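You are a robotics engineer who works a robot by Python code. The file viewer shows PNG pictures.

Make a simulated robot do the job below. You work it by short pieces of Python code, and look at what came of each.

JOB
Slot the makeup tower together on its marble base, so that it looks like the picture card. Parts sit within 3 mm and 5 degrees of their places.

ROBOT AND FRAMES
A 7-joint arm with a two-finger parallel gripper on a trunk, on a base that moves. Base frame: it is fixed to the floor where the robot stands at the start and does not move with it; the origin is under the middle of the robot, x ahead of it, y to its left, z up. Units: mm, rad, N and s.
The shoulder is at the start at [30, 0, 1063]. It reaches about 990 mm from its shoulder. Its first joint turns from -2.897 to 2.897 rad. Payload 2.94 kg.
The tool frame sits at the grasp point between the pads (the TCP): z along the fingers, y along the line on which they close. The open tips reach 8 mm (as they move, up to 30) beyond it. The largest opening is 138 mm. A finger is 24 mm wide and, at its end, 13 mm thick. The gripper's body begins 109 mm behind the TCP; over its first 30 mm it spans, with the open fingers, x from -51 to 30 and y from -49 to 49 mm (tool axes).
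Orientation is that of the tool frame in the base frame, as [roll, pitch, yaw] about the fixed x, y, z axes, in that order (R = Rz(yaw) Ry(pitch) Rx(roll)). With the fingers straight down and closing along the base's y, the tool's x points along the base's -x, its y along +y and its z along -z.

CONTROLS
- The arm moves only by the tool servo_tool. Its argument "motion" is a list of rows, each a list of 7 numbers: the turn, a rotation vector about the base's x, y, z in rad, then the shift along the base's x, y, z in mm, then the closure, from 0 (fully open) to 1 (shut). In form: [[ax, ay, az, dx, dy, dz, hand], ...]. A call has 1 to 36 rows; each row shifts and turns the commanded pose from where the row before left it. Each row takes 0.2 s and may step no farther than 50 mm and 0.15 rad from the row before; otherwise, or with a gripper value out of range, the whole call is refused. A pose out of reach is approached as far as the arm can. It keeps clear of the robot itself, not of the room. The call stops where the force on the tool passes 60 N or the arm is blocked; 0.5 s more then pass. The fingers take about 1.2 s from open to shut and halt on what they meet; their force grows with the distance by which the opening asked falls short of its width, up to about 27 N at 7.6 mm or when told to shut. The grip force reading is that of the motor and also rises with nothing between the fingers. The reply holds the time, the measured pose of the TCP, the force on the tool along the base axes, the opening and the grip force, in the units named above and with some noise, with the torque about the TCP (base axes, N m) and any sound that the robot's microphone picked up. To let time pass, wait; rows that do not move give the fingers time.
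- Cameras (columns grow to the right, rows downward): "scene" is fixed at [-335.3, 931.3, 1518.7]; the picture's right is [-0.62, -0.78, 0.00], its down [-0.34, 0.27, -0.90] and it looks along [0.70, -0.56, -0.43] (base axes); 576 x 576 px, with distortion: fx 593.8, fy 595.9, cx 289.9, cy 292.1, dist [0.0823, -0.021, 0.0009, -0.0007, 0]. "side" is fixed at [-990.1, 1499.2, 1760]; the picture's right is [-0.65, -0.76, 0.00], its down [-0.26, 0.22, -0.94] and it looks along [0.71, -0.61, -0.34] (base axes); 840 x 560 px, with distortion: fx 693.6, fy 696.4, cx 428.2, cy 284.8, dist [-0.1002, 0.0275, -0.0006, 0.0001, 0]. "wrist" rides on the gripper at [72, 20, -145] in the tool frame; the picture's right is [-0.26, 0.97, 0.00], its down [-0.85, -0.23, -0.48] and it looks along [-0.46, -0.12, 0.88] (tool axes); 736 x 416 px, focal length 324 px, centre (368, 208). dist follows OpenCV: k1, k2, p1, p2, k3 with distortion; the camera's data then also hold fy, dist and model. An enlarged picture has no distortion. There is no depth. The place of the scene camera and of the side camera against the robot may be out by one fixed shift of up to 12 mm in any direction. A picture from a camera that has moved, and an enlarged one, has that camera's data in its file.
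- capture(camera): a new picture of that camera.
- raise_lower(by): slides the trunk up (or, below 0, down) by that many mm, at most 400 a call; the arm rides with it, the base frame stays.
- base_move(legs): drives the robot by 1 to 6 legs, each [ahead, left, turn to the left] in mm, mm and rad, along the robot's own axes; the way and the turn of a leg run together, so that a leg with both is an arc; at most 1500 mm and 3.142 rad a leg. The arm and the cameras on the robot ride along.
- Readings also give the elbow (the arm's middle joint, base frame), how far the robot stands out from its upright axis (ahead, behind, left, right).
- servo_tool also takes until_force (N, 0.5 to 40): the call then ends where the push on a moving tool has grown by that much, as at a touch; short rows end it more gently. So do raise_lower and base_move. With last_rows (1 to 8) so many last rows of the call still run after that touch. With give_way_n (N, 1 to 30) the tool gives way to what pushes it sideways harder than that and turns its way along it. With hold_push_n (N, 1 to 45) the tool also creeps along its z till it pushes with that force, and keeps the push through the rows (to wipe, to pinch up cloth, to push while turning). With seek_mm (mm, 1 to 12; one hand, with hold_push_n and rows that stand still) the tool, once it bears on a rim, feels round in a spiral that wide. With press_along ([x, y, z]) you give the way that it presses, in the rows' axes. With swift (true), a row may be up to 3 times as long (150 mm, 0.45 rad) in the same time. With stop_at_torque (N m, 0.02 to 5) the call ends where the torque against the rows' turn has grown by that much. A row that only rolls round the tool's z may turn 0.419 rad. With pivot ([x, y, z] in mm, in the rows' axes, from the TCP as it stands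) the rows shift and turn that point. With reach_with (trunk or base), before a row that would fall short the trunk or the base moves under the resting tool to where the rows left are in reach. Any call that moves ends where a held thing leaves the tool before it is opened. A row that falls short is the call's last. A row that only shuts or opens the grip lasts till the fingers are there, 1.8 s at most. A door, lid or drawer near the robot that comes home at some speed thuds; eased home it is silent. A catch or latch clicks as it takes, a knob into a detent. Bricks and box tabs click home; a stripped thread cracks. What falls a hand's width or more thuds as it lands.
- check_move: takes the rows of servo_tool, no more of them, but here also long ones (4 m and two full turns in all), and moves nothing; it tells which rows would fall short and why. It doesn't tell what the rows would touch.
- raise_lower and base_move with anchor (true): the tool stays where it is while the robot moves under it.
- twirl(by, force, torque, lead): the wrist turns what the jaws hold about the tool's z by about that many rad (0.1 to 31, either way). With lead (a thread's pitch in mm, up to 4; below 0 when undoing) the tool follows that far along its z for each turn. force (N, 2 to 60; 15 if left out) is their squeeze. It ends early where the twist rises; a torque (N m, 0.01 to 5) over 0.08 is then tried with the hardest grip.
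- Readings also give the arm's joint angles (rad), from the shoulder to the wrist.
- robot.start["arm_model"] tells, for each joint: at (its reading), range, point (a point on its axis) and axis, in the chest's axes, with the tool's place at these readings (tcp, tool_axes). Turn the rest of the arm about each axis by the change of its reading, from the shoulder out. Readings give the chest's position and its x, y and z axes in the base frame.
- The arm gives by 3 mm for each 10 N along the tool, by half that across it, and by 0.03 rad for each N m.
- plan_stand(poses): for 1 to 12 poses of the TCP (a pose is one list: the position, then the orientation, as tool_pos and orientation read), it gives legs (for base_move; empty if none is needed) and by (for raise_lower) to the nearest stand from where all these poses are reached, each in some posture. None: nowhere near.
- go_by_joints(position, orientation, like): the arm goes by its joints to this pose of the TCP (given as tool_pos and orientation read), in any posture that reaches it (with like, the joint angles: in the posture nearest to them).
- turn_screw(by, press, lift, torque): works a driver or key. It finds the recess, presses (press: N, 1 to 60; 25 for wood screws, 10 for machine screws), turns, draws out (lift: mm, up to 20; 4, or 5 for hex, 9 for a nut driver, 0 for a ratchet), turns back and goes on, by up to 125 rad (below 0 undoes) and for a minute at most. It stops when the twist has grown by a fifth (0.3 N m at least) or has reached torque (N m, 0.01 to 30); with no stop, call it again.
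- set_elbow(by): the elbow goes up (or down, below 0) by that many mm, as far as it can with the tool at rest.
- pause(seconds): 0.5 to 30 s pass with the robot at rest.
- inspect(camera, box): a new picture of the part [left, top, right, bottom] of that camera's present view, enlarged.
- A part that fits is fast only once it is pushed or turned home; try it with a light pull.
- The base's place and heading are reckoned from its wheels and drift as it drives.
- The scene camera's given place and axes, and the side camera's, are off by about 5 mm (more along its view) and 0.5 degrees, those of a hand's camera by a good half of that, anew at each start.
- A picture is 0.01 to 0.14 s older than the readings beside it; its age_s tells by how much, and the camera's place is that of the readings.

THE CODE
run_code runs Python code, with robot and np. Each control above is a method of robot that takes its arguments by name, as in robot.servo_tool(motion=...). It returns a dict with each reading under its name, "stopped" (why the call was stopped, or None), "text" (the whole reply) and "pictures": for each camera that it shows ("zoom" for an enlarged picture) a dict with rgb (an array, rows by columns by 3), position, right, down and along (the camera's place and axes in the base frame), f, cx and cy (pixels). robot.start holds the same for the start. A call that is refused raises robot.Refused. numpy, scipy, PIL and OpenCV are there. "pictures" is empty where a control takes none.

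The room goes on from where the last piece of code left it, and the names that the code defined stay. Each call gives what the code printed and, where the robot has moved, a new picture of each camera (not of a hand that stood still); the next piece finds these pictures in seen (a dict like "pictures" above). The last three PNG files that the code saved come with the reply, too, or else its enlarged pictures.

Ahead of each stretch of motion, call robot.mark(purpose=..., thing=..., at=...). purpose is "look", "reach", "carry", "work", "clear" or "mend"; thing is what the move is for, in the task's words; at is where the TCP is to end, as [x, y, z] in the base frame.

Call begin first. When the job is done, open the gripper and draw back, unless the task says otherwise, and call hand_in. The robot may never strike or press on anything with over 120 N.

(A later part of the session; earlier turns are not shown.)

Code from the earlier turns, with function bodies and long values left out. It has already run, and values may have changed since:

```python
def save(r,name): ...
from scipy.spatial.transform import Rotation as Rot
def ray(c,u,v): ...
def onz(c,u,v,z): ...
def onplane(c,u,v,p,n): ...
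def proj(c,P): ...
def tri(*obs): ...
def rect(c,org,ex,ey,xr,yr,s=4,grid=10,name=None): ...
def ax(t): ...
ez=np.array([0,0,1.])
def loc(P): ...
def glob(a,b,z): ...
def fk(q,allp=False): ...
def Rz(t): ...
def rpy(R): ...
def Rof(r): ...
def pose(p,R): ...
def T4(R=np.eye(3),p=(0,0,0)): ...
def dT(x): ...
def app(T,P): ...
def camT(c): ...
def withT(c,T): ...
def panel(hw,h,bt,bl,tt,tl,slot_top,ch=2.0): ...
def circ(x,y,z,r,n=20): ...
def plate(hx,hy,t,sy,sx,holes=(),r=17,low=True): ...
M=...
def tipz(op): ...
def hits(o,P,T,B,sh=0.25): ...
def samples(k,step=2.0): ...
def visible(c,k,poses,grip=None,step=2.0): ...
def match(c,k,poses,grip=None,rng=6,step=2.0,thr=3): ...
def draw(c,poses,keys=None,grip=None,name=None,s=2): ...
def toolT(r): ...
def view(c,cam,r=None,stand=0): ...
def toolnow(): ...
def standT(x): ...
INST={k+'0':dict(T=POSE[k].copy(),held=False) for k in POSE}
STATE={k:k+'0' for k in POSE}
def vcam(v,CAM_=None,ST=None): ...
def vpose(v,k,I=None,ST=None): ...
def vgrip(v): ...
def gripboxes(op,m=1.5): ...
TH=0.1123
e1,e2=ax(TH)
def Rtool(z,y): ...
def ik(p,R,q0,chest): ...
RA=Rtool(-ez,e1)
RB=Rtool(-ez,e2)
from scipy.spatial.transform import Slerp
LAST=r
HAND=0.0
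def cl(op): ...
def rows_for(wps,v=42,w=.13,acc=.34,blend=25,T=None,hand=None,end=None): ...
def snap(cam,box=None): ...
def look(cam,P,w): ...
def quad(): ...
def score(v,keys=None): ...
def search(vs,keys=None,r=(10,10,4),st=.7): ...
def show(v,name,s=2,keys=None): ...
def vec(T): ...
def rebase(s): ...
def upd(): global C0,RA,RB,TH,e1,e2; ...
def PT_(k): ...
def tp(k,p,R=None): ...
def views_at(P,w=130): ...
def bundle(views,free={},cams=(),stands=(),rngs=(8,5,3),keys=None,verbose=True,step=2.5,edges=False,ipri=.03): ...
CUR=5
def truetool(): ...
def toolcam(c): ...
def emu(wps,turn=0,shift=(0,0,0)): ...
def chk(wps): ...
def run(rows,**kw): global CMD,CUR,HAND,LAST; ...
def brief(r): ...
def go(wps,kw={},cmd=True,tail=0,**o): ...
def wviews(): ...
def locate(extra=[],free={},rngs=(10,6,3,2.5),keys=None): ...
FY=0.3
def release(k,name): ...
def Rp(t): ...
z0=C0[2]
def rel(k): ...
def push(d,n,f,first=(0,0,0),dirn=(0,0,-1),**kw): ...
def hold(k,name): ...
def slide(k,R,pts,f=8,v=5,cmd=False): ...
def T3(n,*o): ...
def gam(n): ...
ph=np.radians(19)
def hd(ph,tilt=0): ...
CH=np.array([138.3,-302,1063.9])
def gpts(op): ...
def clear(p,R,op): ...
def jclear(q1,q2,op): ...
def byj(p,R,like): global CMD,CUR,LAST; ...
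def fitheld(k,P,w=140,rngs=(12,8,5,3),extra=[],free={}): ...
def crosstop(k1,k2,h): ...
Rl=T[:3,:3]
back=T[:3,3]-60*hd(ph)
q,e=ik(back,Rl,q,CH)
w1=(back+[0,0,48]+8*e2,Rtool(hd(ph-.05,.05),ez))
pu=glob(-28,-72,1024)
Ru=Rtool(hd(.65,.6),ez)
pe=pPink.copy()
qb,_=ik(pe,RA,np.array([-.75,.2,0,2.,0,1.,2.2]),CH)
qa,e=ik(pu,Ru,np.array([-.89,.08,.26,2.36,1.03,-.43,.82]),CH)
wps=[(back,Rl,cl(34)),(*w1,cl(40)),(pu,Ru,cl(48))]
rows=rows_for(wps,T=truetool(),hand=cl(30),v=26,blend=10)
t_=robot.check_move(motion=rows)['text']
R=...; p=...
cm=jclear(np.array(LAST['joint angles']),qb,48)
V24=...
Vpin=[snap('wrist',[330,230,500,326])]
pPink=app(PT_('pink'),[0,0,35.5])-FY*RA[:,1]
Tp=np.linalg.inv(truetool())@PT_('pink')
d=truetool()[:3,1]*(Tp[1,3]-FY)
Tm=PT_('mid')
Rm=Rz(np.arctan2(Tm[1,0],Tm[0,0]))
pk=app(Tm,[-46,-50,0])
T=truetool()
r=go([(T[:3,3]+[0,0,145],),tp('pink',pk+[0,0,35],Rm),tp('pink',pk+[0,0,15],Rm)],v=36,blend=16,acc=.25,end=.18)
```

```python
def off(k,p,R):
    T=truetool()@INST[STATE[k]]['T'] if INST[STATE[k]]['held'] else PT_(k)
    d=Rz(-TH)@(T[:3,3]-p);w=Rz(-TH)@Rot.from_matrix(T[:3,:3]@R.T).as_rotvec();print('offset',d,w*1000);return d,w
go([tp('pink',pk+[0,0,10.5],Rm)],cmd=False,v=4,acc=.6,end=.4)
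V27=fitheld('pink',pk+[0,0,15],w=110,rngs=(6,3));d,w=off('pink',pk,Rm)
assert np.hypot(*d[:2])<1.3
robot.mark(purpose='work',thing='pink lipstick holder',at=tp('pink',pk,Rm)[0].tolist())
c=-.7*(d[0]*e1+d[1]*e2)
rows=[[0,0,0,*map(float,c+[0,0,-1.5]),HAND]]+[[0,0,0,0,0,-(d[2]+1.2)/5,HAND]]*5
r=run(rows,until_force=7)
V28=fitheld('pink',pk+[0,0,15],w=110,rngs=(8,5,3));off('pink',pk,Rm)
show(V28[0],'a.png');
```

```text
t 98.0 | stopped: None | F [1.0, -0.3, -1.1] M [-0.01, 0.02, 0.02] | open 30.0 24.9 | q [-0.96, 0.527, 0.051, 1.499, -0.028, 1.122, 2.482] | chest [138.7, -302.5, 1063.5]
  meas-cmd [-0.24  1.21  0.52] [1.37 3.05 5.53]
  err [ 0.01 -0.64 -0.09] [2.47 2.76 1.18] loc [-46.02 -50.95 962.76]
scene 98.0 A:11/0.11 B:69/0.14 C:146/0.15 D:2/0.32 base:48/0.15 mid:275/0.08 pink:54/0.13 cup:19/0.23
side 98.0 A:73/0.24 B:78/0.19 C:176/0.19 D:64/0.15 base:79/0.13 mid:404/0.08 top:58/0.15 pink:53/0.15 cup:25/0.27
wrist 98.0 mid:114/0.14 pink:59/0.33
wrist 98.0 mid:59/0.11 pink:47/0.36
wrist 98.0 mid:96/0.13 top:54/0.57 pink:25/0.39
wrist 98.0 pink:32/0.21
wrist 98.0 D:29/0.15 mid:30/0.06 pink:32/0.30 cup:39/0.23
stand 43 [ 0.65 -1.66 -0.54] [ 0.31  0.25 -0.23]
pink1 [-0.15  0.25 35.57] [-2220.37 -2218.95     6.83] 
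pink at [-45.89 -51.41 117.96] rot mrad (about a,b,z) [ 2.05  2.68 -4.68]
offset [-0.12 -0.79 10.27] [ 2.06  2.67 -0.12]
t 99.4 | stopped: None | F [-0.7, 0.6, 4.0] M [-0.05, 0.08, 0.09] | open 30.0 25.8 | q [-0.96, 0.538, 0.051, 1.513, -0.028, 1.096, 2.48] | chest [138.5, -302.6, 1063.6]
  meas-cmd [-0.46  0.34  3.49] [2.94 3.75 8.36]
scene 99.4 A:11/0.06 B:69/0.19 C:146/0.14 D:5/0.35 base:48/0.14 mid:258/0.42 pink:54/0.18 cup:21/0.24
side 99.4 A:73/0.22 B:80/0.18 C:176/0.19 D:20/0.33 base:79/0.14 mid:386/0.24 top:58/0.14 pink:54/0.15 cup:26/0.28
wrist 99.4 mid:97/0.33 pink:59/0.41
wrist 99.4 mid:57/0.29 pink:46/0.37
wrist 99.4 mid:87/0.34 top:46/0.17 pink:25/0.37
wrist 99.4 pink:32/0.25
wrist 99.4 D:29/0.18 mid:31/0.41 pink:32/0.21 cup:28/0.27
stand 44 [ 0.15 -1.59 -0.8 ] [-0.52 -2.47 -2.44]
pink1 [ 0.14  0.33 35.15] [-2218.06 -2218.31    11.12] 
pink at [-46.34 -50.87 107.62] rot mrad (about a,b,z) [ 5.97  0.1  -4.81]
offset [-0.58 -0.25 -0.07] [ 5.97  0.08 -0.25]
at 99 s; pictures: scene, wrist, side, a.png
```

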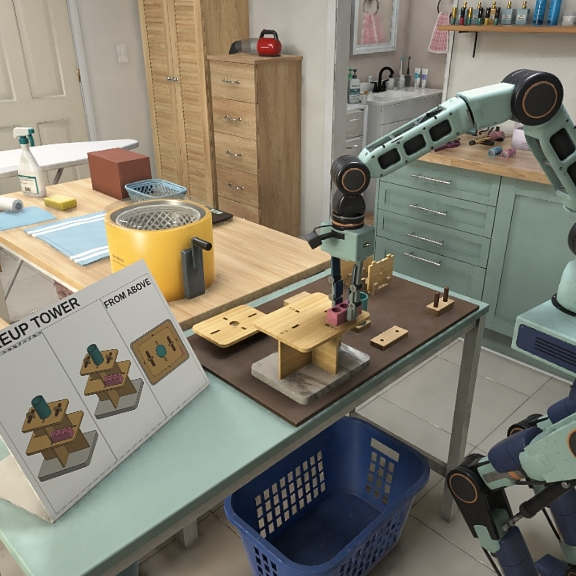

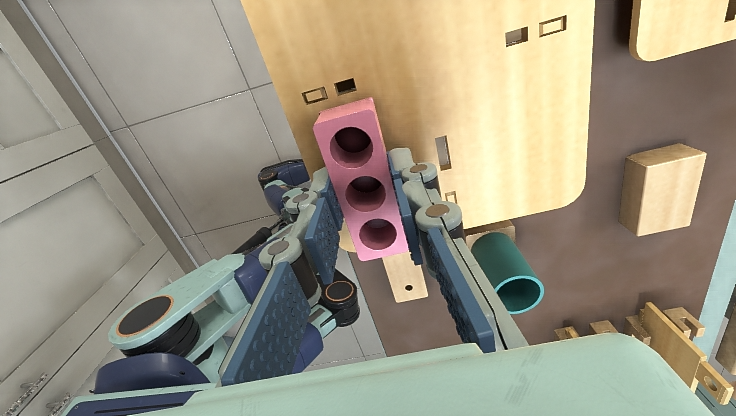

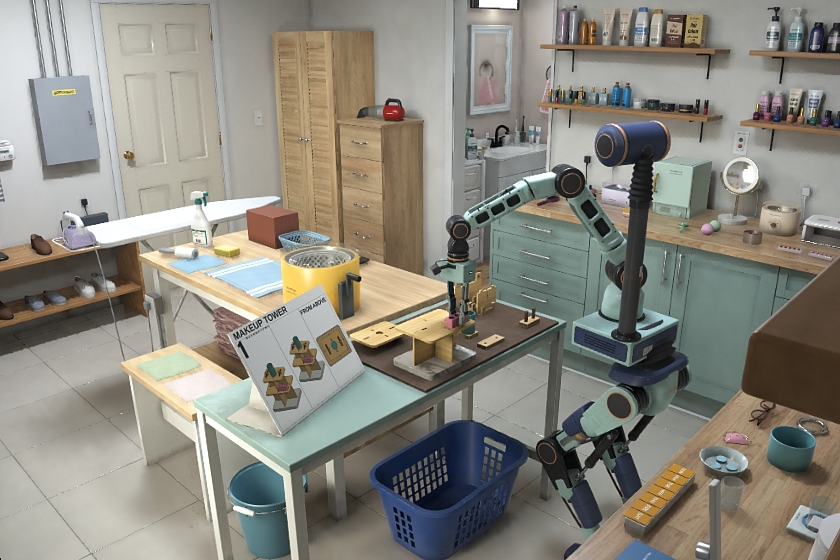

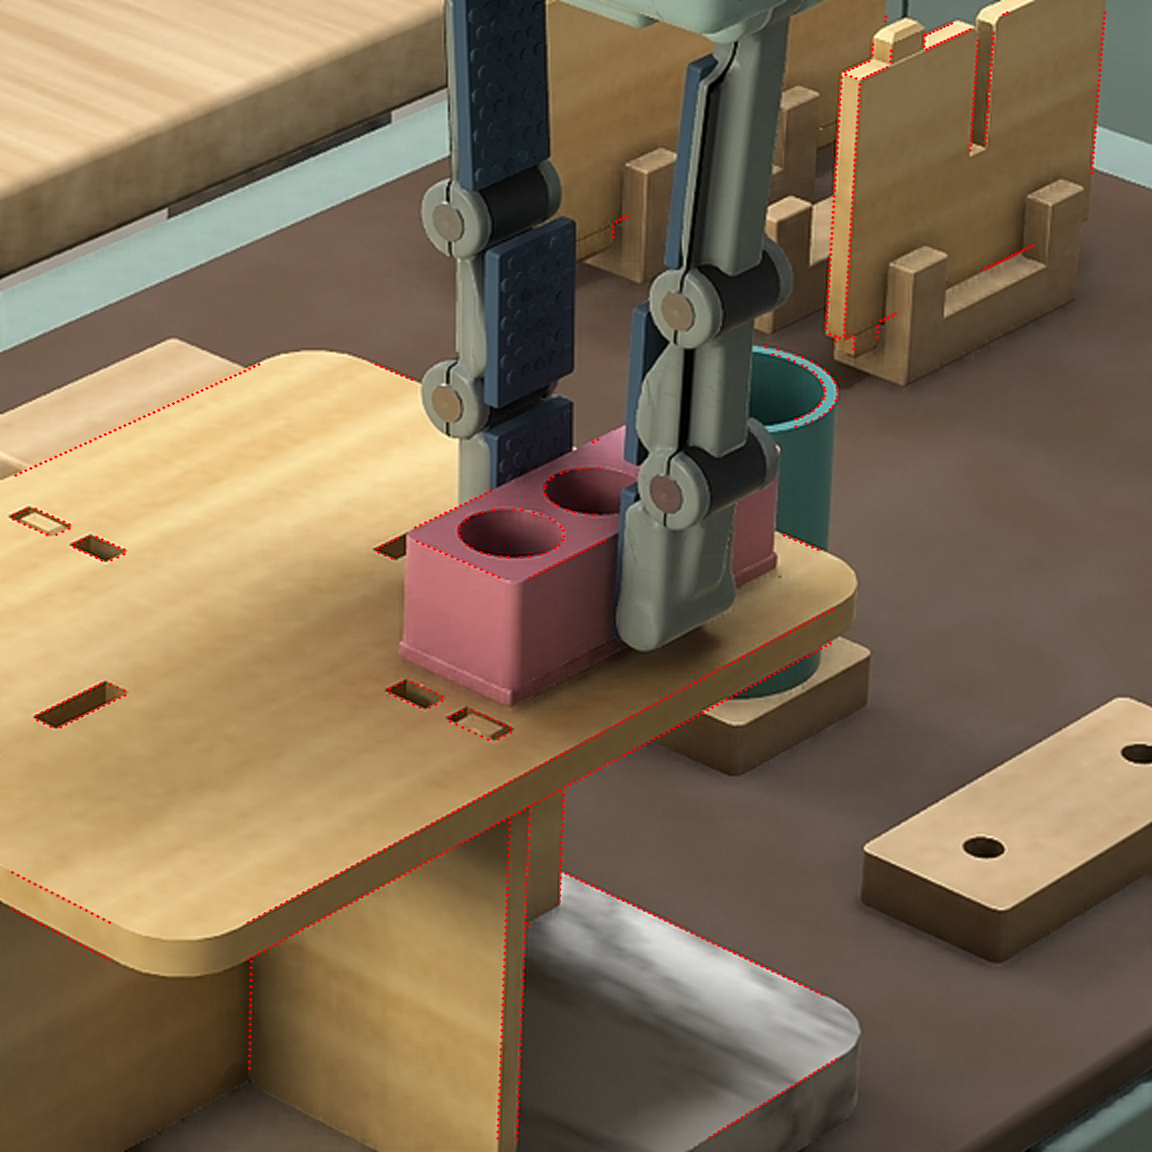

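```python
release('pink','pink2')
T=truetool()
robot.mark(purpose='clear',thing='pink lipstick holder',at=(T[:3,3]+[0,0,50]).tolist())
run([[0,0,0,0,0,2.5,HAND],[0,0,0,0,0,0,cl(44)]])
TC=PT_('C');Rg=Rtool(-ez,TC[:3,0]);pg=app(TC,[0,19.5,74])-FY*Rg[:,1]
robot.mark(purpose='reach',thing='short upper panel',at=pg.tolist())
go([(T[:3,3]+[0,0,52],T[:3,:3],cl(44)),(pg+[0,0,95],Rg,cl(26)),(pg+[0,0,48],Rg,cl(26))],blend=18,end=.2)
V29=locate([look('scene',glob(0,0,z0+90),140),look('side',glob(0,0,z0+90),150)],free={'mid2':(0,1,5),'pink2':(0,1,5)});rel('mid');rel('pink')
print(np.linalg.inv(truetool())@PT_('C'))
show(V29[4],'a.png',s=1);
```

```text
t 100.1 | stopped: None | F [0.3, -0.3, -0.9] M [0.0, 0.0, -0.01] | open 44.6 0.0 | q [-0.962, 0.538, 0.049, 1.513, -0.026, 1.096, 2.487] | chest [138.7, -302.5, 1063.5]
  meas-cmd [-0.15  0.99 -0.22] [ 3.17  4.35 -1.17]
t 103.8 | stopped: None | F [0.3, 0.6, -0.4] M [0.0, 0.0, 0.02] | open 25.7 0.0 | q [-0.321, 0.531, -0.122, 1.592, 0.072, 1.028, 1.637] | chest [138.7, -302.5, 1063.5]
  meas-cmd [ 0.41 -0.02  0.36] [-0.62  2.93 -0.87]
  err [-0.35 -0.56  1.07] [-0.64  2.92 -0.86] loc [ 133.49 -404.66  931.57]
wrist 103.8 C:112/0.24
wrist 103.8 C:66/0.28 D:206/0.33
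wrist 103.8 C:26/0.12
wrist 103.8 C:49/0.26 D:97/0.19
scene 103.8 A:86/0.18 B:81/0.19 C:88/0.15 D:111/0.30 base:204/0.08 mid:411/0.10 top:106/0.05 pink:126/0.11 cup:50/0.14
side 103.8 A:92/0.21 B:90/0.15 C:174/0.15 D:204/0.15 base:208/0.10 mid:405/0.05 top:291/0.07 pink:126/0.09 cup:34/0.24
stand 46 [ 0.44  0.07 -0.44] [-3.03 -2.19 -0.95]
mid2 [501.52 204.33 916.8 ] [ -0.35  -0.58 113.49] [  0.78  -0.91 916.8 ]
pink2 [460.64 149.27 916.72] [  5.96   0.42 115.29] [-46.1  -50.96 916.72]
tool loc [ 134.3  -402.76  932.36]
mid at [  0.78  -0.91 107.69] rot mrad (about a,b,z) [-0.38 -0.56 -0.63]
pink at [-46.1  -50.96 107.62] rot mrad (about a,b,z) [5.97 0.08 1.17]
[[ -0.     1.    -0.   -20.54]
 [  1.     0.    -0.     0.35]
 [ -0.    -0.    -1.   123.92]
 [  0.     0.     0.     1.  ]]
at 104 s; pictures: scene, wrist, side, a.png
```

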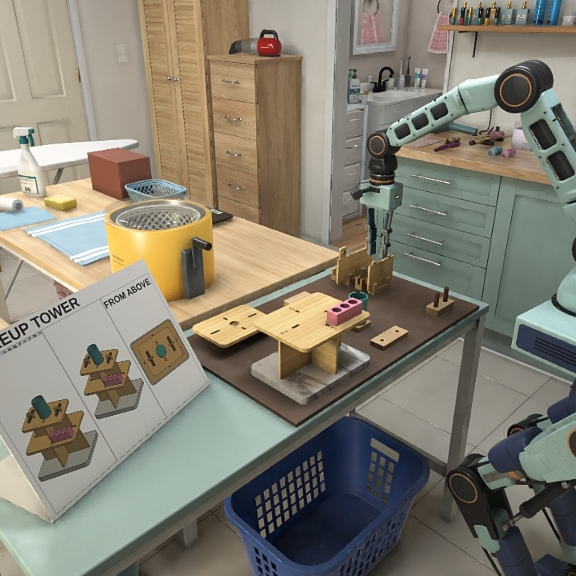

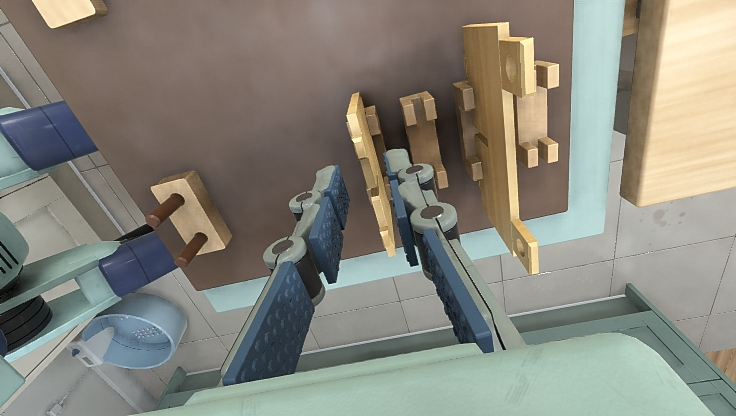

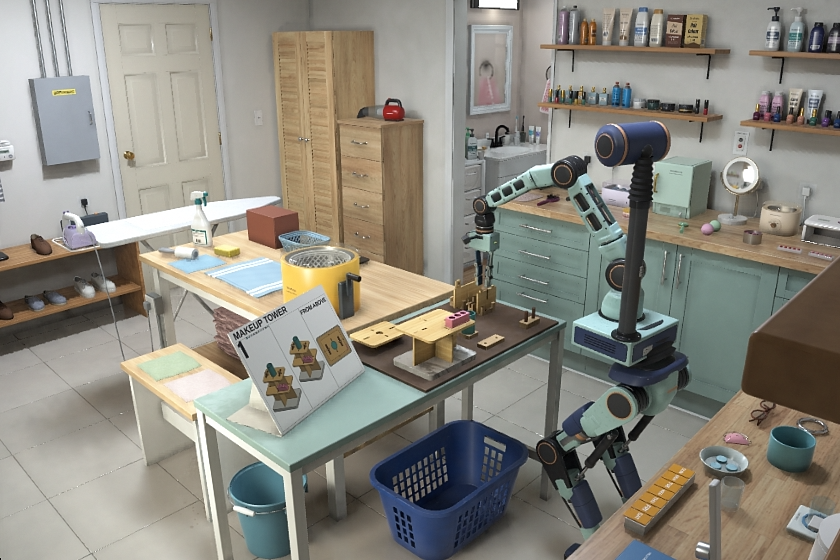

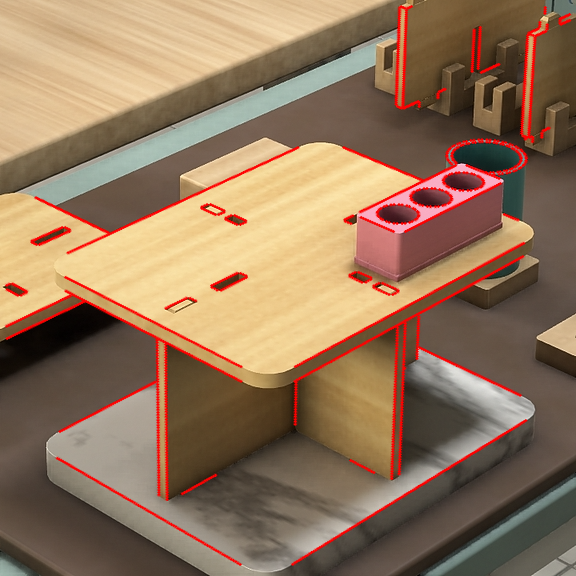

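```python
Vpin+=[snap('wrist',[100,165,290,272])]
go([(pg,Rg,cl(17))],v=20,cmd=False,end=.25)
r=run([[0,0,0,0,0,0,1.0]]);assert 5<r['opening']<7.5
hold('C','C1');Tb=INST['C1']['T'];print(Tb);Tb[1,3]=0.2
Tm=PT_('mid');Rm=Rz(np.arctan2(Tm[1,0],Tm[0,0]));pm=Tm[:3,3].copy();RC=Rz(np.pi/2)@Rm
robot.mark(purpose='carry',thing='short upper panel',at=tp('C',pm,RC)[0].tolist())
T=truetool()
r=go([(T[:3,3]+[0,0,75],),tp('C',glob(70,-230,975),Rz(TH+.9)),tp('C',pm+3*e2+[0,0,60],RC),tp('C',pm+1.5*e2+[0,0,17],RC)],v=36,blend=12,acc=.25,end=.16)
if not r['stopped']:
    V30=fitheld('C',pm+[0,0,40],w=130)
    off('C',pm,RC);show(V30[0],'a.png');show(V30[2],'b.png')
```

```text
t 105.3 | stopped: None | F [0.0, 0.3, -0.4] M [0.02, 0.0, 0.01] | open 17.6 0.1 | q [-0.288, 0.592, -0.08, 1.648, 0.063, 0.904, 1.641] | chest [138.8, -302.4, 1063.9]
  meas-cmd [-0.53  1.24 -1.04] [ 1.85  2.37 -1.75]
  err [-0.82  1.1  -1.4 ] [ 2.46 -0.58 -0.87] loc [ 133.21 -402.96  881.1 ]
t 106.0 | stopped: None | F [-0.2, 0.0, 0.2] M [0.0, 0.01, 0.02] | open 5.8 26.3 | q [-0.288, 0.593, -0.08, 1.648, 0.063, 0.904, 1.641] | chest [138.7, -302.5, 1063.9]
   mean force : [-0.19, -0.04, -0.15]
  meas-cmd [-0.54  1.27 -1.15] [ 2.08  2.44 -1.78]
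[[  0.     1.     0.   -20.91]
 [  1.    -0.     0.     0.97]
 [  0.     0.    -1.    72.43]
 [  0.     0.     0.     1.  ]]
t 110.7 | stopped: None | F [0.3, 0.7, -0.7] M [0.03, -0.01, -0.01] | open 5.8 25.9 | q [-0.836, 0.674, 0.316, 1.159, -0.197, 1.342, 1.023] | chest [138.7, -302.4, 1063.9]
  meas-cmd [-0.41 -0.1  -0.87] [ 2.22 -0.82 -1.06]
  err [-0.31  0.46 -2.47] [-2.99  0.03 -1.06] loc [ -20.2     0.87 1003.82]
scene 110.7 A:63/0.17 B:70/0.19 C:149/0.29 D:260/0.21 base:76/0.06 mid:360/0.10 top:79/0.05 pink:109/0.13 cup:50/0.18
side 110.7 A:76/0.20 B:83/0.29 C:150/0.29 D:265/0.26 base:84/0.31 mid:367/0.30 top:285/0.22 pink:109/0.30 cup:34/0.24
wrist 110.7 C:82/0.22 base:74/0.36 mid:266/0.40 pink:120/0.51
wrist 110.7 C:82/0.24 base:48/0.52 mid:138/0.37 pink:120/0.52
wrist 110.7 C:10/0.13 base:34/0.29 mid:141/0.41
wrist 110.7 D:118/0.20 mid:56/0.15 top:15/0.49 pink:5/0.86 cup:60/0.23
wrist 110.7 mid:33/0.14 top:115/0.52
stand 49 [ 0.43 -1.51 -0.39] [-0.58  2.16  1.04]
C1 [-20.85   0.72  73.77] [2224.24 2208.4     1.02] 
C at [  0.14  -0.58 121.86] rot mrad (about a,b,z) [5.28 1.45 6.53]
offset [-0.64  0.33 14.17] [5.28 1.45 7.16]
at 111 s; pictures: scene, wrist, side, a.png, b.png
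```

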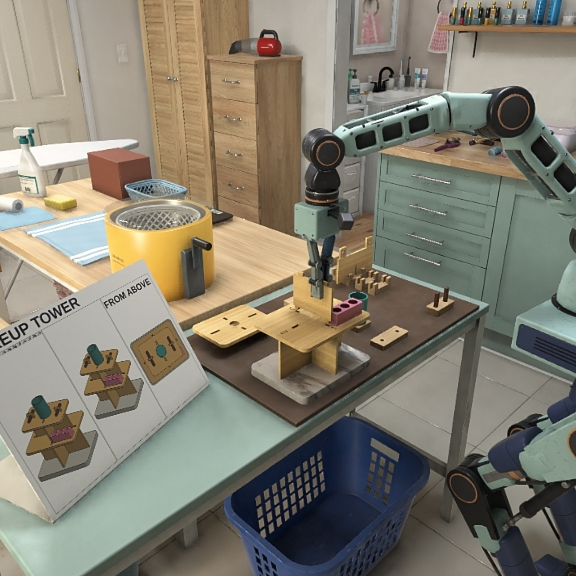

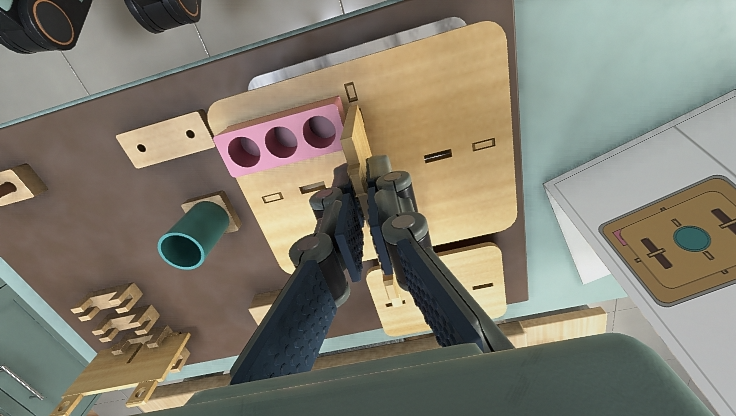

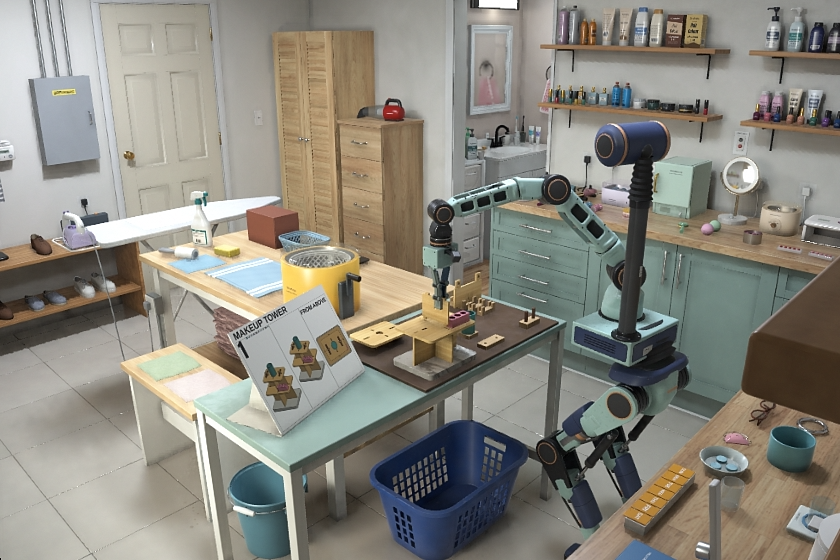

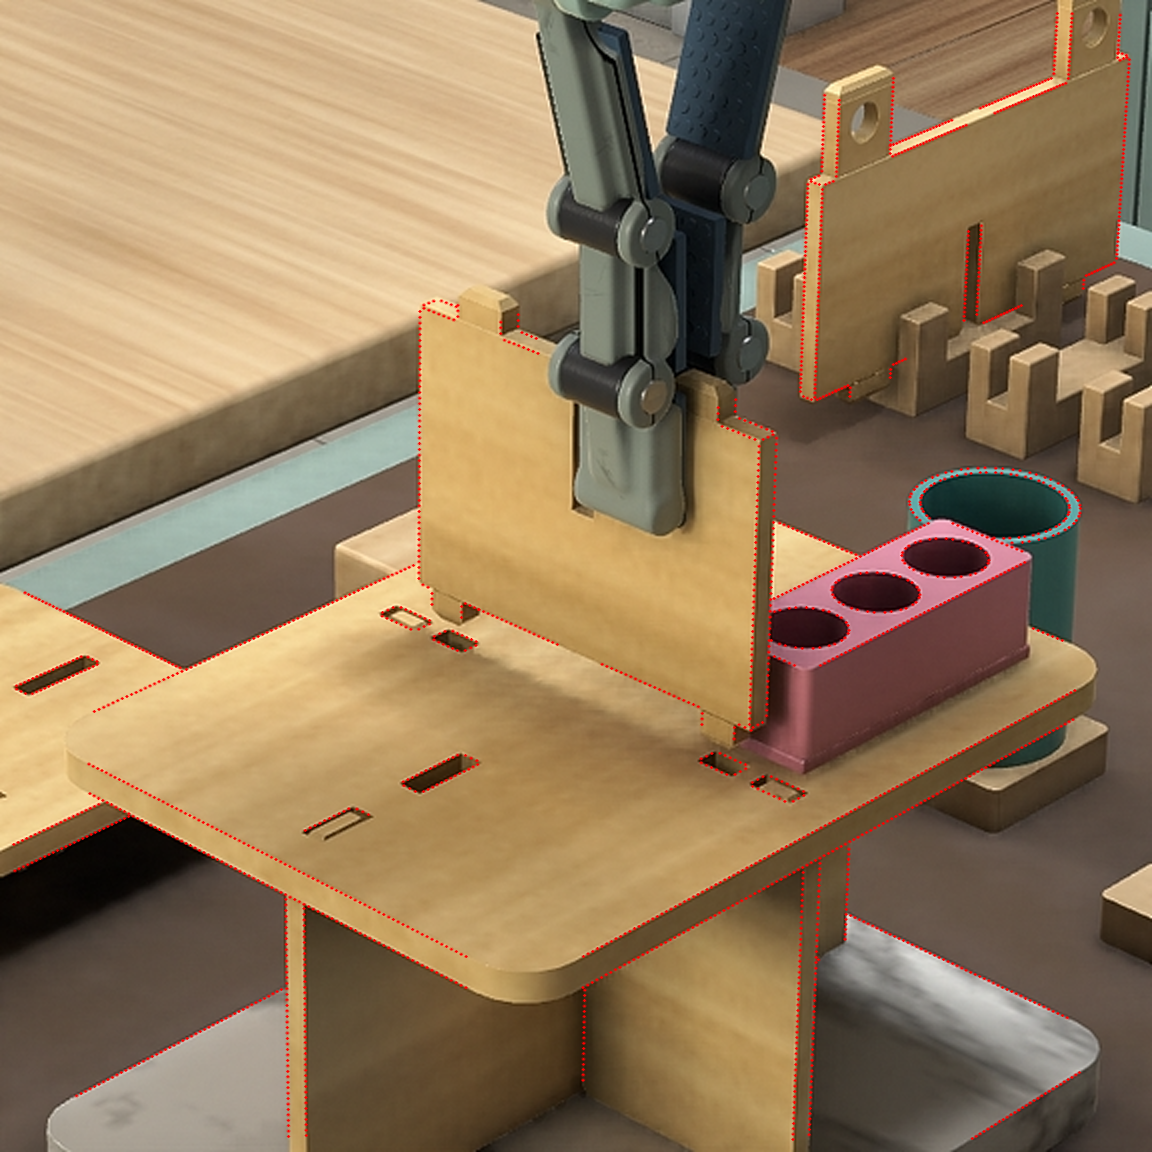

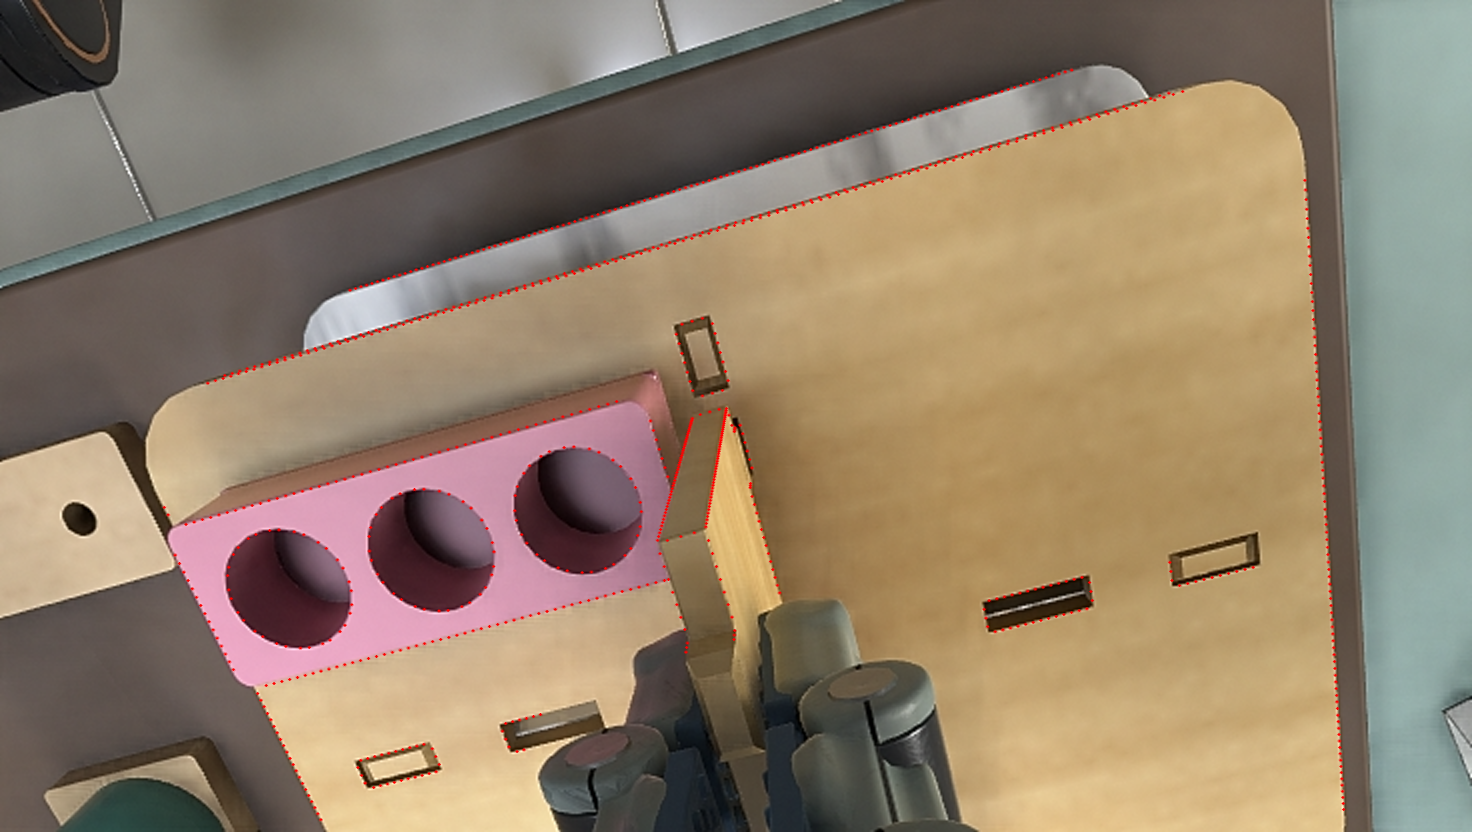

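```python
for h in(74,75):
    M['C']=panel(53.5,h,(39,49),7.5,(27,41),7.5,True)
    print(h,bundle(V30,{'C1':range(6),'mid2':range(6),'pink2':range(6)},stands=(CUR,),rngs=(4,3),verbose=False,ipri=.2),bundle(V30,{'C1':(2,)},keys=['C'],rngs=(3,),verbose=False));rel('C');rel('mid')
Tm=PT_('mid');Rm=Rz(np.arctan2(Tm[1,0],Tm[0,0]));pm=Tm[:3,3].copy();RC=Rz(np.pi/2)@Rm
d,w=off('C',pm,RC)
```

```text
74 0.398097500111304 0.6313260003223486
C at [ -0.43   0.06 122.27] rot mrad (about a,b,z) [4.66 0.52 5.65]
mid at [  0.2   -0.29 108.21] rot mrad (about a,b,z) [ 0.22 -0.01 -0.35]
75 0.37496488743213496 0.5094421504362933
C at [ -0.33  -0.03 121.93] rot mrad (about a,b,z) [ 1.09 -2.8   5.97]
mid at [  0.18  -0.28 108.22] rot mrad (about a,b,z) [ 0.21  0.06 -0.28]
offset [-0.51  0.26 13.71] [ 1.09 -2.8   6.25]
at 111 s; pictures: none, as the robot has not moved
```

```python
M['D']=panel(77.5,75,(40,60),7.5,(45,71),30,False);INST['D0']['T'][2,3]-=.6
def seat(k,p,R,extra=2.2,f=9,step=2.6):
    d,w=off(k,p,R);T=truetool();pt,Rt=tp(k,p+[0,0,d[2]],R)
    c=.8*(pt-T[:3,3]);rv=.6*Rot.from_matrix(Rt@T[:3,:3].T).as_rotvec();n=int(np.ceil((d[2]+extra-2)/step))
    rows=[[*map(float,rv),*map(float,c+[0,0,-2]),HAND]]+[[0,0,0,0,0,float(-(d[2]+extra-2)/n),HAND]]*n
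    return run(rows,until_force=f)
robot.mark(purpose='work',thing='short upper panel',at=tp('C',pm,RC)[0].tolist())
r=seat('C',pm,RC)
V31=fitheld('C',pm+[0,0,40],w=130,rngs=(8,5,3),free={'mid2':(0,1,5),'pink2':(0,1,5)});off('C',PT_('mid')[:3,3],RC)
show(V31[0],'a.png');
```

```text
offset [-0.51  0.26 13.71] [ 1.09 -2.8   6.25]
t 112.5 | stopped: None | F [-1.2, -0.4, 2.2] M [-0.04, -0.02, 0.05] | open 5.8 26.2 | q [-0.836, 0.684, 0.314, 1.18, -0.201, 1.311, 1.025] | chest [138.6, -302.6, 1063.9]
  meas-cmd [-0.74  0.95  1.73] [ 1.52 -2.7   2.73]
scene 112.5 A:63/0.17 B:70/0.12 C:117/0.27 D:260/0.31 base:76/0.06 mid:347/0.13 top:79/0.05 pink:109/0.12 cup:50/0.18
side 112.5 A:77/0.20 B:84/0.35 C:118/0.19 D:255/0.26 base:84/0.32 mid:348/0.10 top:283/0.22 pink:111/0.09 cup:34/0.24
wrist 112.5 C:70/0.22 base:74/0.16 mid:266/0.18 pink:122/0.34
wrist 112.5 C:70/0.23 base:48/0.19 mid:132/0.22 pink:122/0.35
wrist 112.5 C:2/0.41 base:33/0.19 mid:142/0.16
wrist 112.5 D:102/0.16 mid:56/0.09 top:15/0.15 pink:16/0.31 cup:60/0.20
wrist 112.5 mid:35/0.23 top:97/0.07
stand 50 [ 0.21 -1.34 -0.36] [0.43 0.19 0.22]
C1 [-20.92   0.53  74.2 ] [2225.66 2209.64    7.82] 
mid2 [500.79 205.17 917.33] [  0.2    0.07 113.41] [  0.15   0.01 917.33]
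pink2 [459.85 149.9  917.17] [ -1.35   5.73 105.51] [-46.81 -50.24 917.17]
C at [  0.39   0.35 108.21] rot mrad (about a,b,z) [ 0.08 -2.45  5.84]
offset [ 0.24  0.34 -0.01] [ 0.08 -2.45  6.12]
at 113 s; pictures: scene, wrist, side, a.png
```

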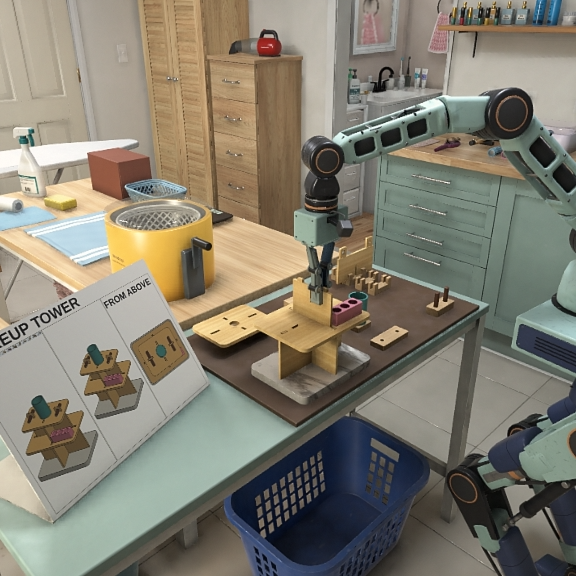

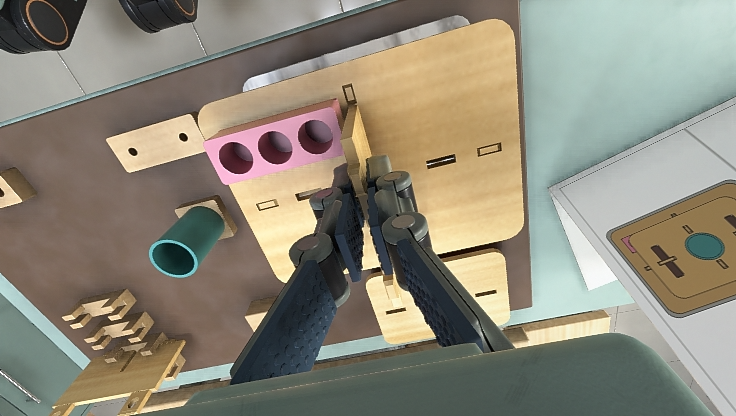

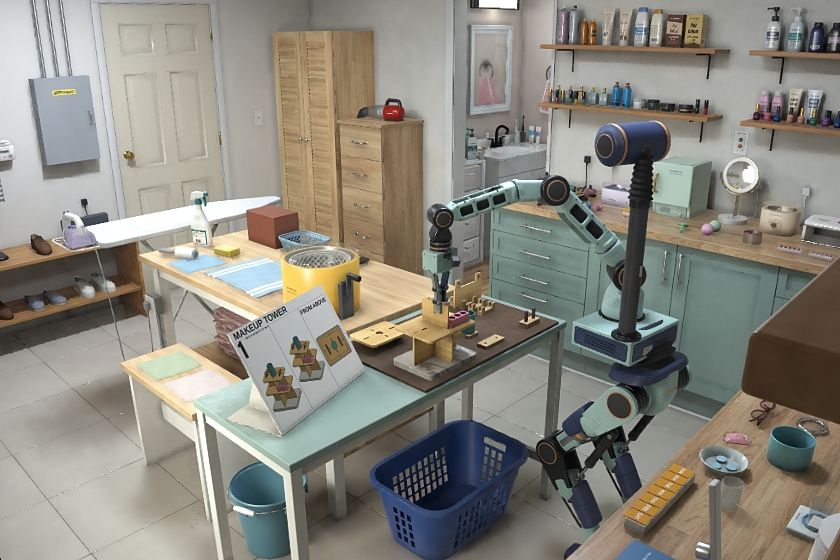

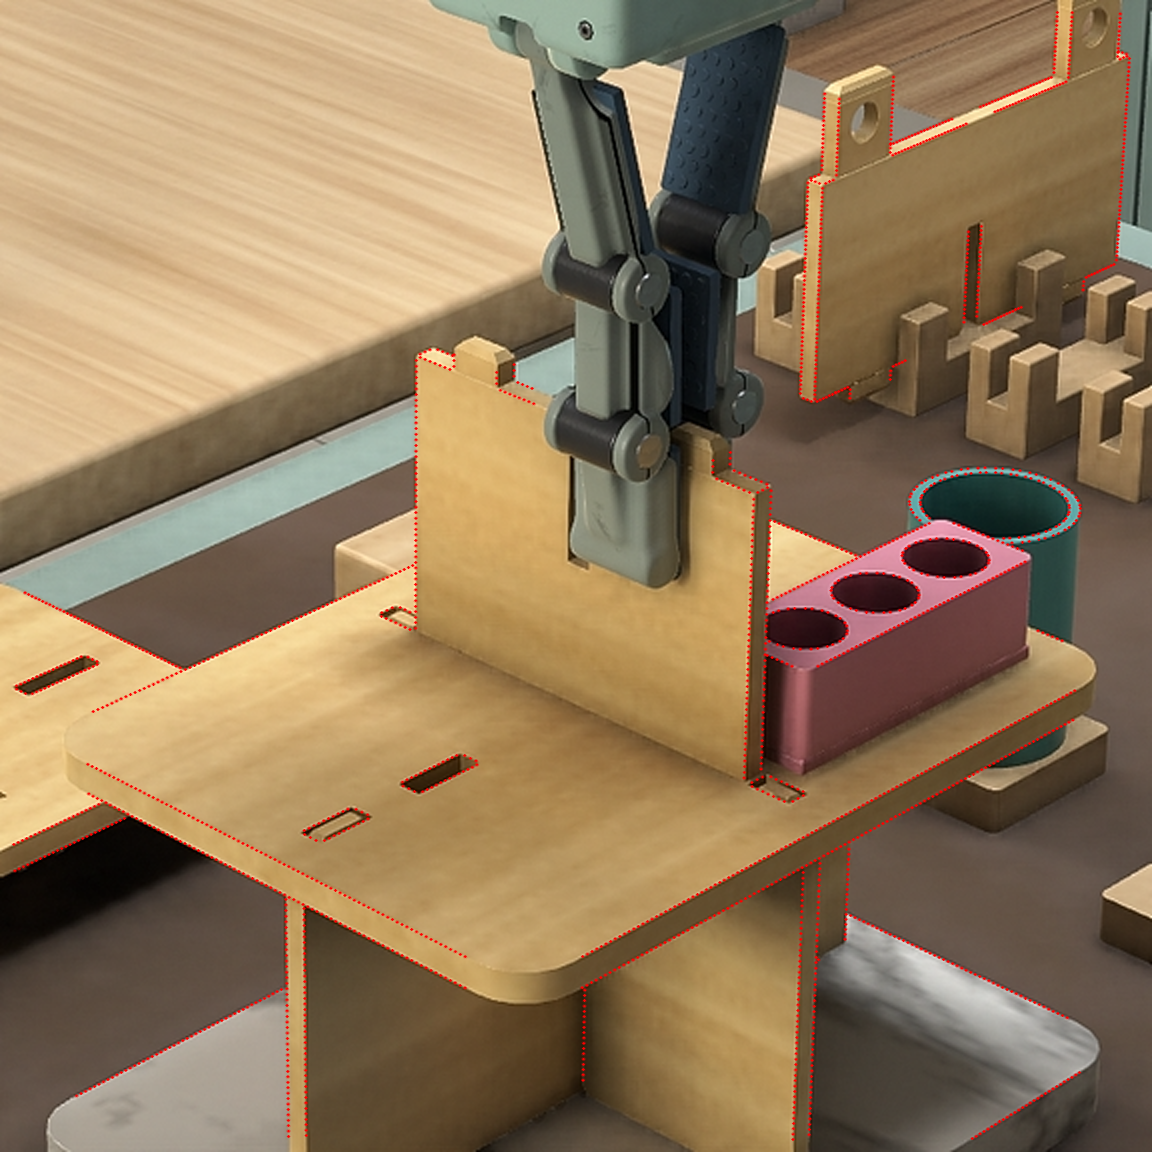

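```python
release('C','C2')
T=truetool()
robot.mark(purpose='clear',thing='short upper panel',at=(T[:3,3]+[0,0,55]).tolist())
run([[0,0,0,0,0,1,HAND],[0,0,0,0,0,0,cl(26)]])
TD=PT_('D');Rg=Rtool(-ez,TD[:3,0]);pg=app(TD,[0,-23,74.5])-FY*Rg[:,1]
robot.mark(purpose='reach',thing='long upper panel',at=pg.tolist())
go([(T[:3,3]+[0,0,64],T[:3,:3]),(glob(60,-140,1060),Rz(-.5)@RB),(pg+[0,0,105],Rg),(pg+[0,0,58],Rg)],blend=16,end=.2)
V32=locate([look('scene',glob(0,0,z0+130),140),look('side',glob(0,0,z0+130),150)],free={'mid2':(0,1,5),'C2':(0,4)});rel('C')
print(np.linalg.inv(truetool())@PT_('D'))
show(V32[4],'a.png',s=1);
```

```text
t 113.4 | stopped: None | F [-0.5, 0.4, 0.0] M [-0.01, 0.0, 0.02] | open 25.9 0.1 | q [-0.836, 0.684, 0.314, 1.182, -0.201, 1.309, 1.025] | chest [138.7, -302.5, 1063.9]
  meas-cmd [-0.77  0.82  0.71] [ 1.96 -2.49  2.74]
t 117.7 | stopped: None | F [0.2, -0.1, -0.7] M [-0.01, 0.01, -0.02] | open 25.9 0.1 | q [-0.195, 0.757, -0.087, 1.168, 0.059, 1.222, 1.571] | chest [138.7, -302.5, 1063.7]
  meas-cmd [-0.67  0.31  0.74] [-2.59  1.56  0.24]
  err [-0.59  0.39  0.51] [-2.36  2.17  0.23] loc [ 223.16 -446.3   940.94]
wrist 117.7 D:112/0.29
wrist 117.7 D:75/0.24
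wrist 117.7 D:17/0.20
wrist 117.7 D:30/0.32
scene 117.7 A:83/0.20 B:82/0.13 C:180/0.21 D:250/0.31 base:142/0.09 mid:354/0.08 top:101/0.09 pink:109/0.13 cup:50/0.20
side 117.7 A:91/0.23 B:90/0.18 C:180/0.28 D:247/0.23 base:143/0.15 mid:352/0.08 top:288/0.06 pink:111/0.17 cup:34/0.15
stand 52 [0.25 0.05 0.48] [-1.09 -2.84 -1.36]
mid2 [500.65 205.34 917.33] [  0.2    0.07 113.62] [  0.03   0.19 917.33]
C2 [501.02 205.28 917.32] [  -8.6     3.93 1690.73] [  0.39   0.09 917.32]
tool loc [ 222.73 -445.    942.63]
C at [  0.39   0.09 108.21] rot mrad (about a,b,z) [-7.99 -2.47  5.83]
[[  0.     1.    -0.    21.77]
 [  1.    -0.     0.     1.19]
 [  0.    -0.    -1.   134.62]
 [  0.     0.     0.     1.  ]]
at 118 s; pictures: scene, wrist, side, a.png
```

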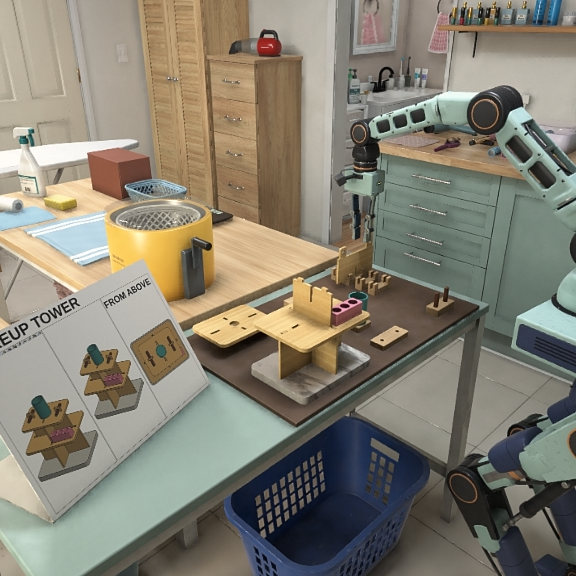

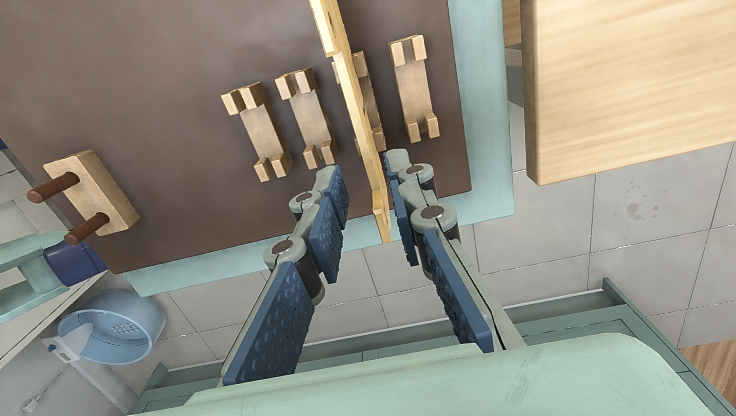

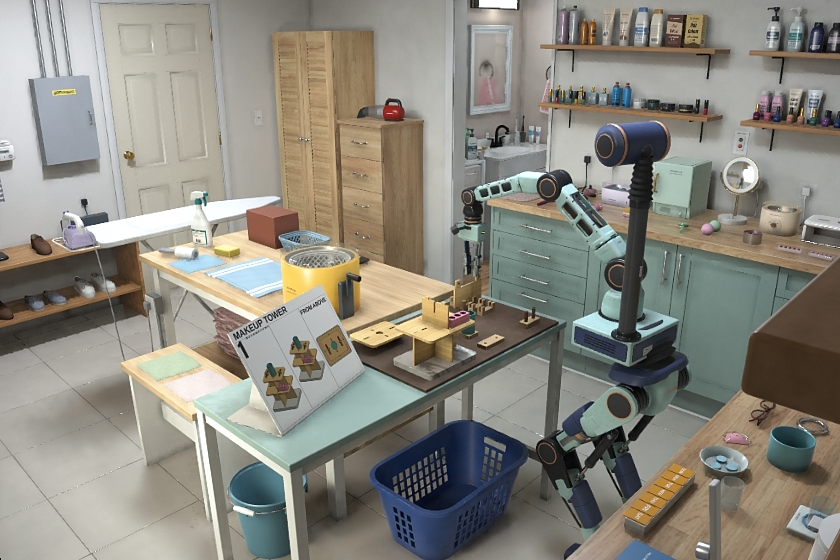

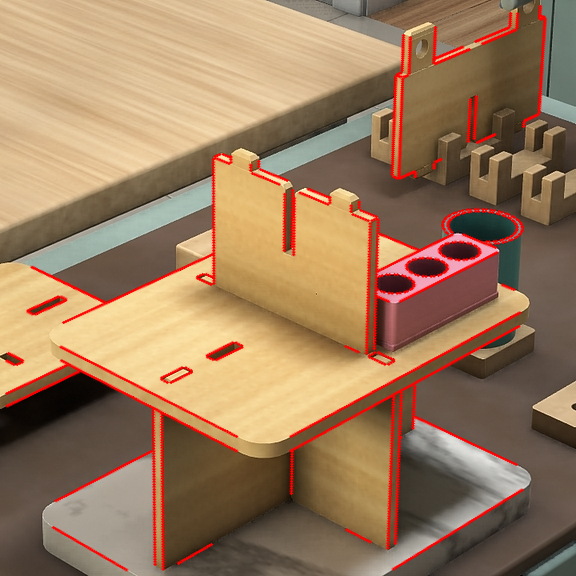

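```python
go([(pg,Rg,cl(17))],v=20,cmd=False,end=.25)
r=run([[0,0,0,0,0,0,1.0]]);assert 5<r['opening']<7.5
hold('D','D1');Tb=INST['D1']['T'];print(Tb);Tb[1,3]=0.3
Tm=PT_('mid');Rm=Rz(np.arctan2(Tm[1,0],Tm[0,0]));pm=Tm[:3,3].copy()
robot.mark(purpose='carry',thing='long upper panel',at=tp('D',pm,Rm)[0].tolist())
T=truetool()
wps=[(T[:3,3]+[0,0,70],T[:3,:3]),tp('D',glob(110,-215,1008),Rm),tp('D',glob(30,-58,1029),Rm),tp('D',pm+[0,0,110],Rm),tp('D',pm+[0,0,84],Rm)]
t_=chk(wps);print(t_);assert t_.startswith('every')
r=go(wps,v=36,blend=12,acc=.25,end=.16)
if not r['stopped']:
    V33=fitheld('D',pm+[0,0,90],w=150,free={'C2':range(6),'mid2':(0,1,5)})
    rel('C');off('D',app(PT_('C'),[0,0,75]),Rm);show(V33[0],'a.png');show(V33[2],'b.png')
```

```text
t 119.6 | stopped: None | F [-0.1, -0.4, 0.0] M [0.06, -0.05, -0.03] | open 19.0 0.1 | q [-0.19, 0.819, -0.084, 1.239, 0.073, 1.084, 1.559] | chest [138.7, -302.5, 1063.7]
  meas-cmd [-0.54  0.26 -2.51] [ 0.54 -2.57 -0.88]
  err [ 0.31 -0.12 -3.25] [ 3.12 -4.14 -1.1 ] loc [ 223.99 -446.91  879.19]
t 120.3 | stopped: None | F [-0.5, 0.2, 0.7] M [-0.03, 0.04, -0.01] | open 6.0 25.8 | q [-0.19, 0.819, -0.084, 1.239, 0.073, 1.086, 1.559] | chest [138.7, -302.5, 1063.7]
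   mean force : [-0.36, 0.01, 0.12]
  meas-cmd [-1.55  0.21 -2.01] [ 0.77 -1.33 -2.63]
[[ 0.    1.    0.   22.87]
 [ 1.   -0.    0.    0.72]
 [ 0.    0.   -1.   71.82]
 [ 0.    0.    0.    1.  ]]
every row is in reach
t 125.1 | stopped: None | F [0.5, -0.8, -1.6] M [-0.01, 0.02, 0.02] | open 6.0 26.0 | q [-0.958, 0.62, 0.012, 1.028, -0.007, 1.492, 2.428] | chest [138.8, -302.4, 1063.7]
  meas-cmd [0.35 0.46 0.24] [ 0.73 -0.87  0.7 ]
  err [ 0.35  1.04 -0.96] [ 0.73 -0.88  0.7 ] loc [  -0.11  -21.9  1072.12]
scene 125.1 A:38/0.13 B:40/0.22 C:138/0.34 D:246/0.36 base:42/0.15 mid:348/0.09 top:124/0.13 pink:110/0.11 cup:50/0.20
side 125.1 A:55/0.10 B:57/0.16 C:143/0.24 D:246/0.28 base:42/0.06 mid:347/0.14 top:332/0.06 pink:111/0.19 cup:34/0.24
wrist 125.1 C:121/0.23 D:92/0.29 mid:169/0.10 top:76/0.11 pink:45/0.29
wrist 125.1 C:69/0.23 D:92/0.19 mid:90/0.14 pink:45/0.32
wrist 125.1 C:71/0.20 D:33/0.19 mid:85/0.08 top:146/0.11
wrist 125.1 mid:10/0.07 pink:5/0.33
wrist 125.1 mid:14/0.22 cup:29/0.19
stand 55 [ 0.46 -1.19  1.21] [-2.86 -1.65  1.42]
D1 [22.33  0.33 72.99] [2218.82 2219.39    0.2 ] 
C2 [500.87 205.65 917.27] [   1.31   -0.46 1686.85] [  0.29   0.48 917.27]
mid2 [500.69 205.23 917.33] [  0.2    0.07 113.67] [  0.06   0.08 917.33]
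D at [  0.26  -0.53 190.59] rot mrad (about a,b,z) [-0.42 -4.99 -0.13]
C at [  0.29   0.48 108.16] rot mrad (about a,b,z) [1.14 0.46 1.93]
offset [-0.06 -0.92  7.42] [-0.42 -4.99  0.37]
at 125 s; pictures: scene, wrist, side, a.png, b.png
```

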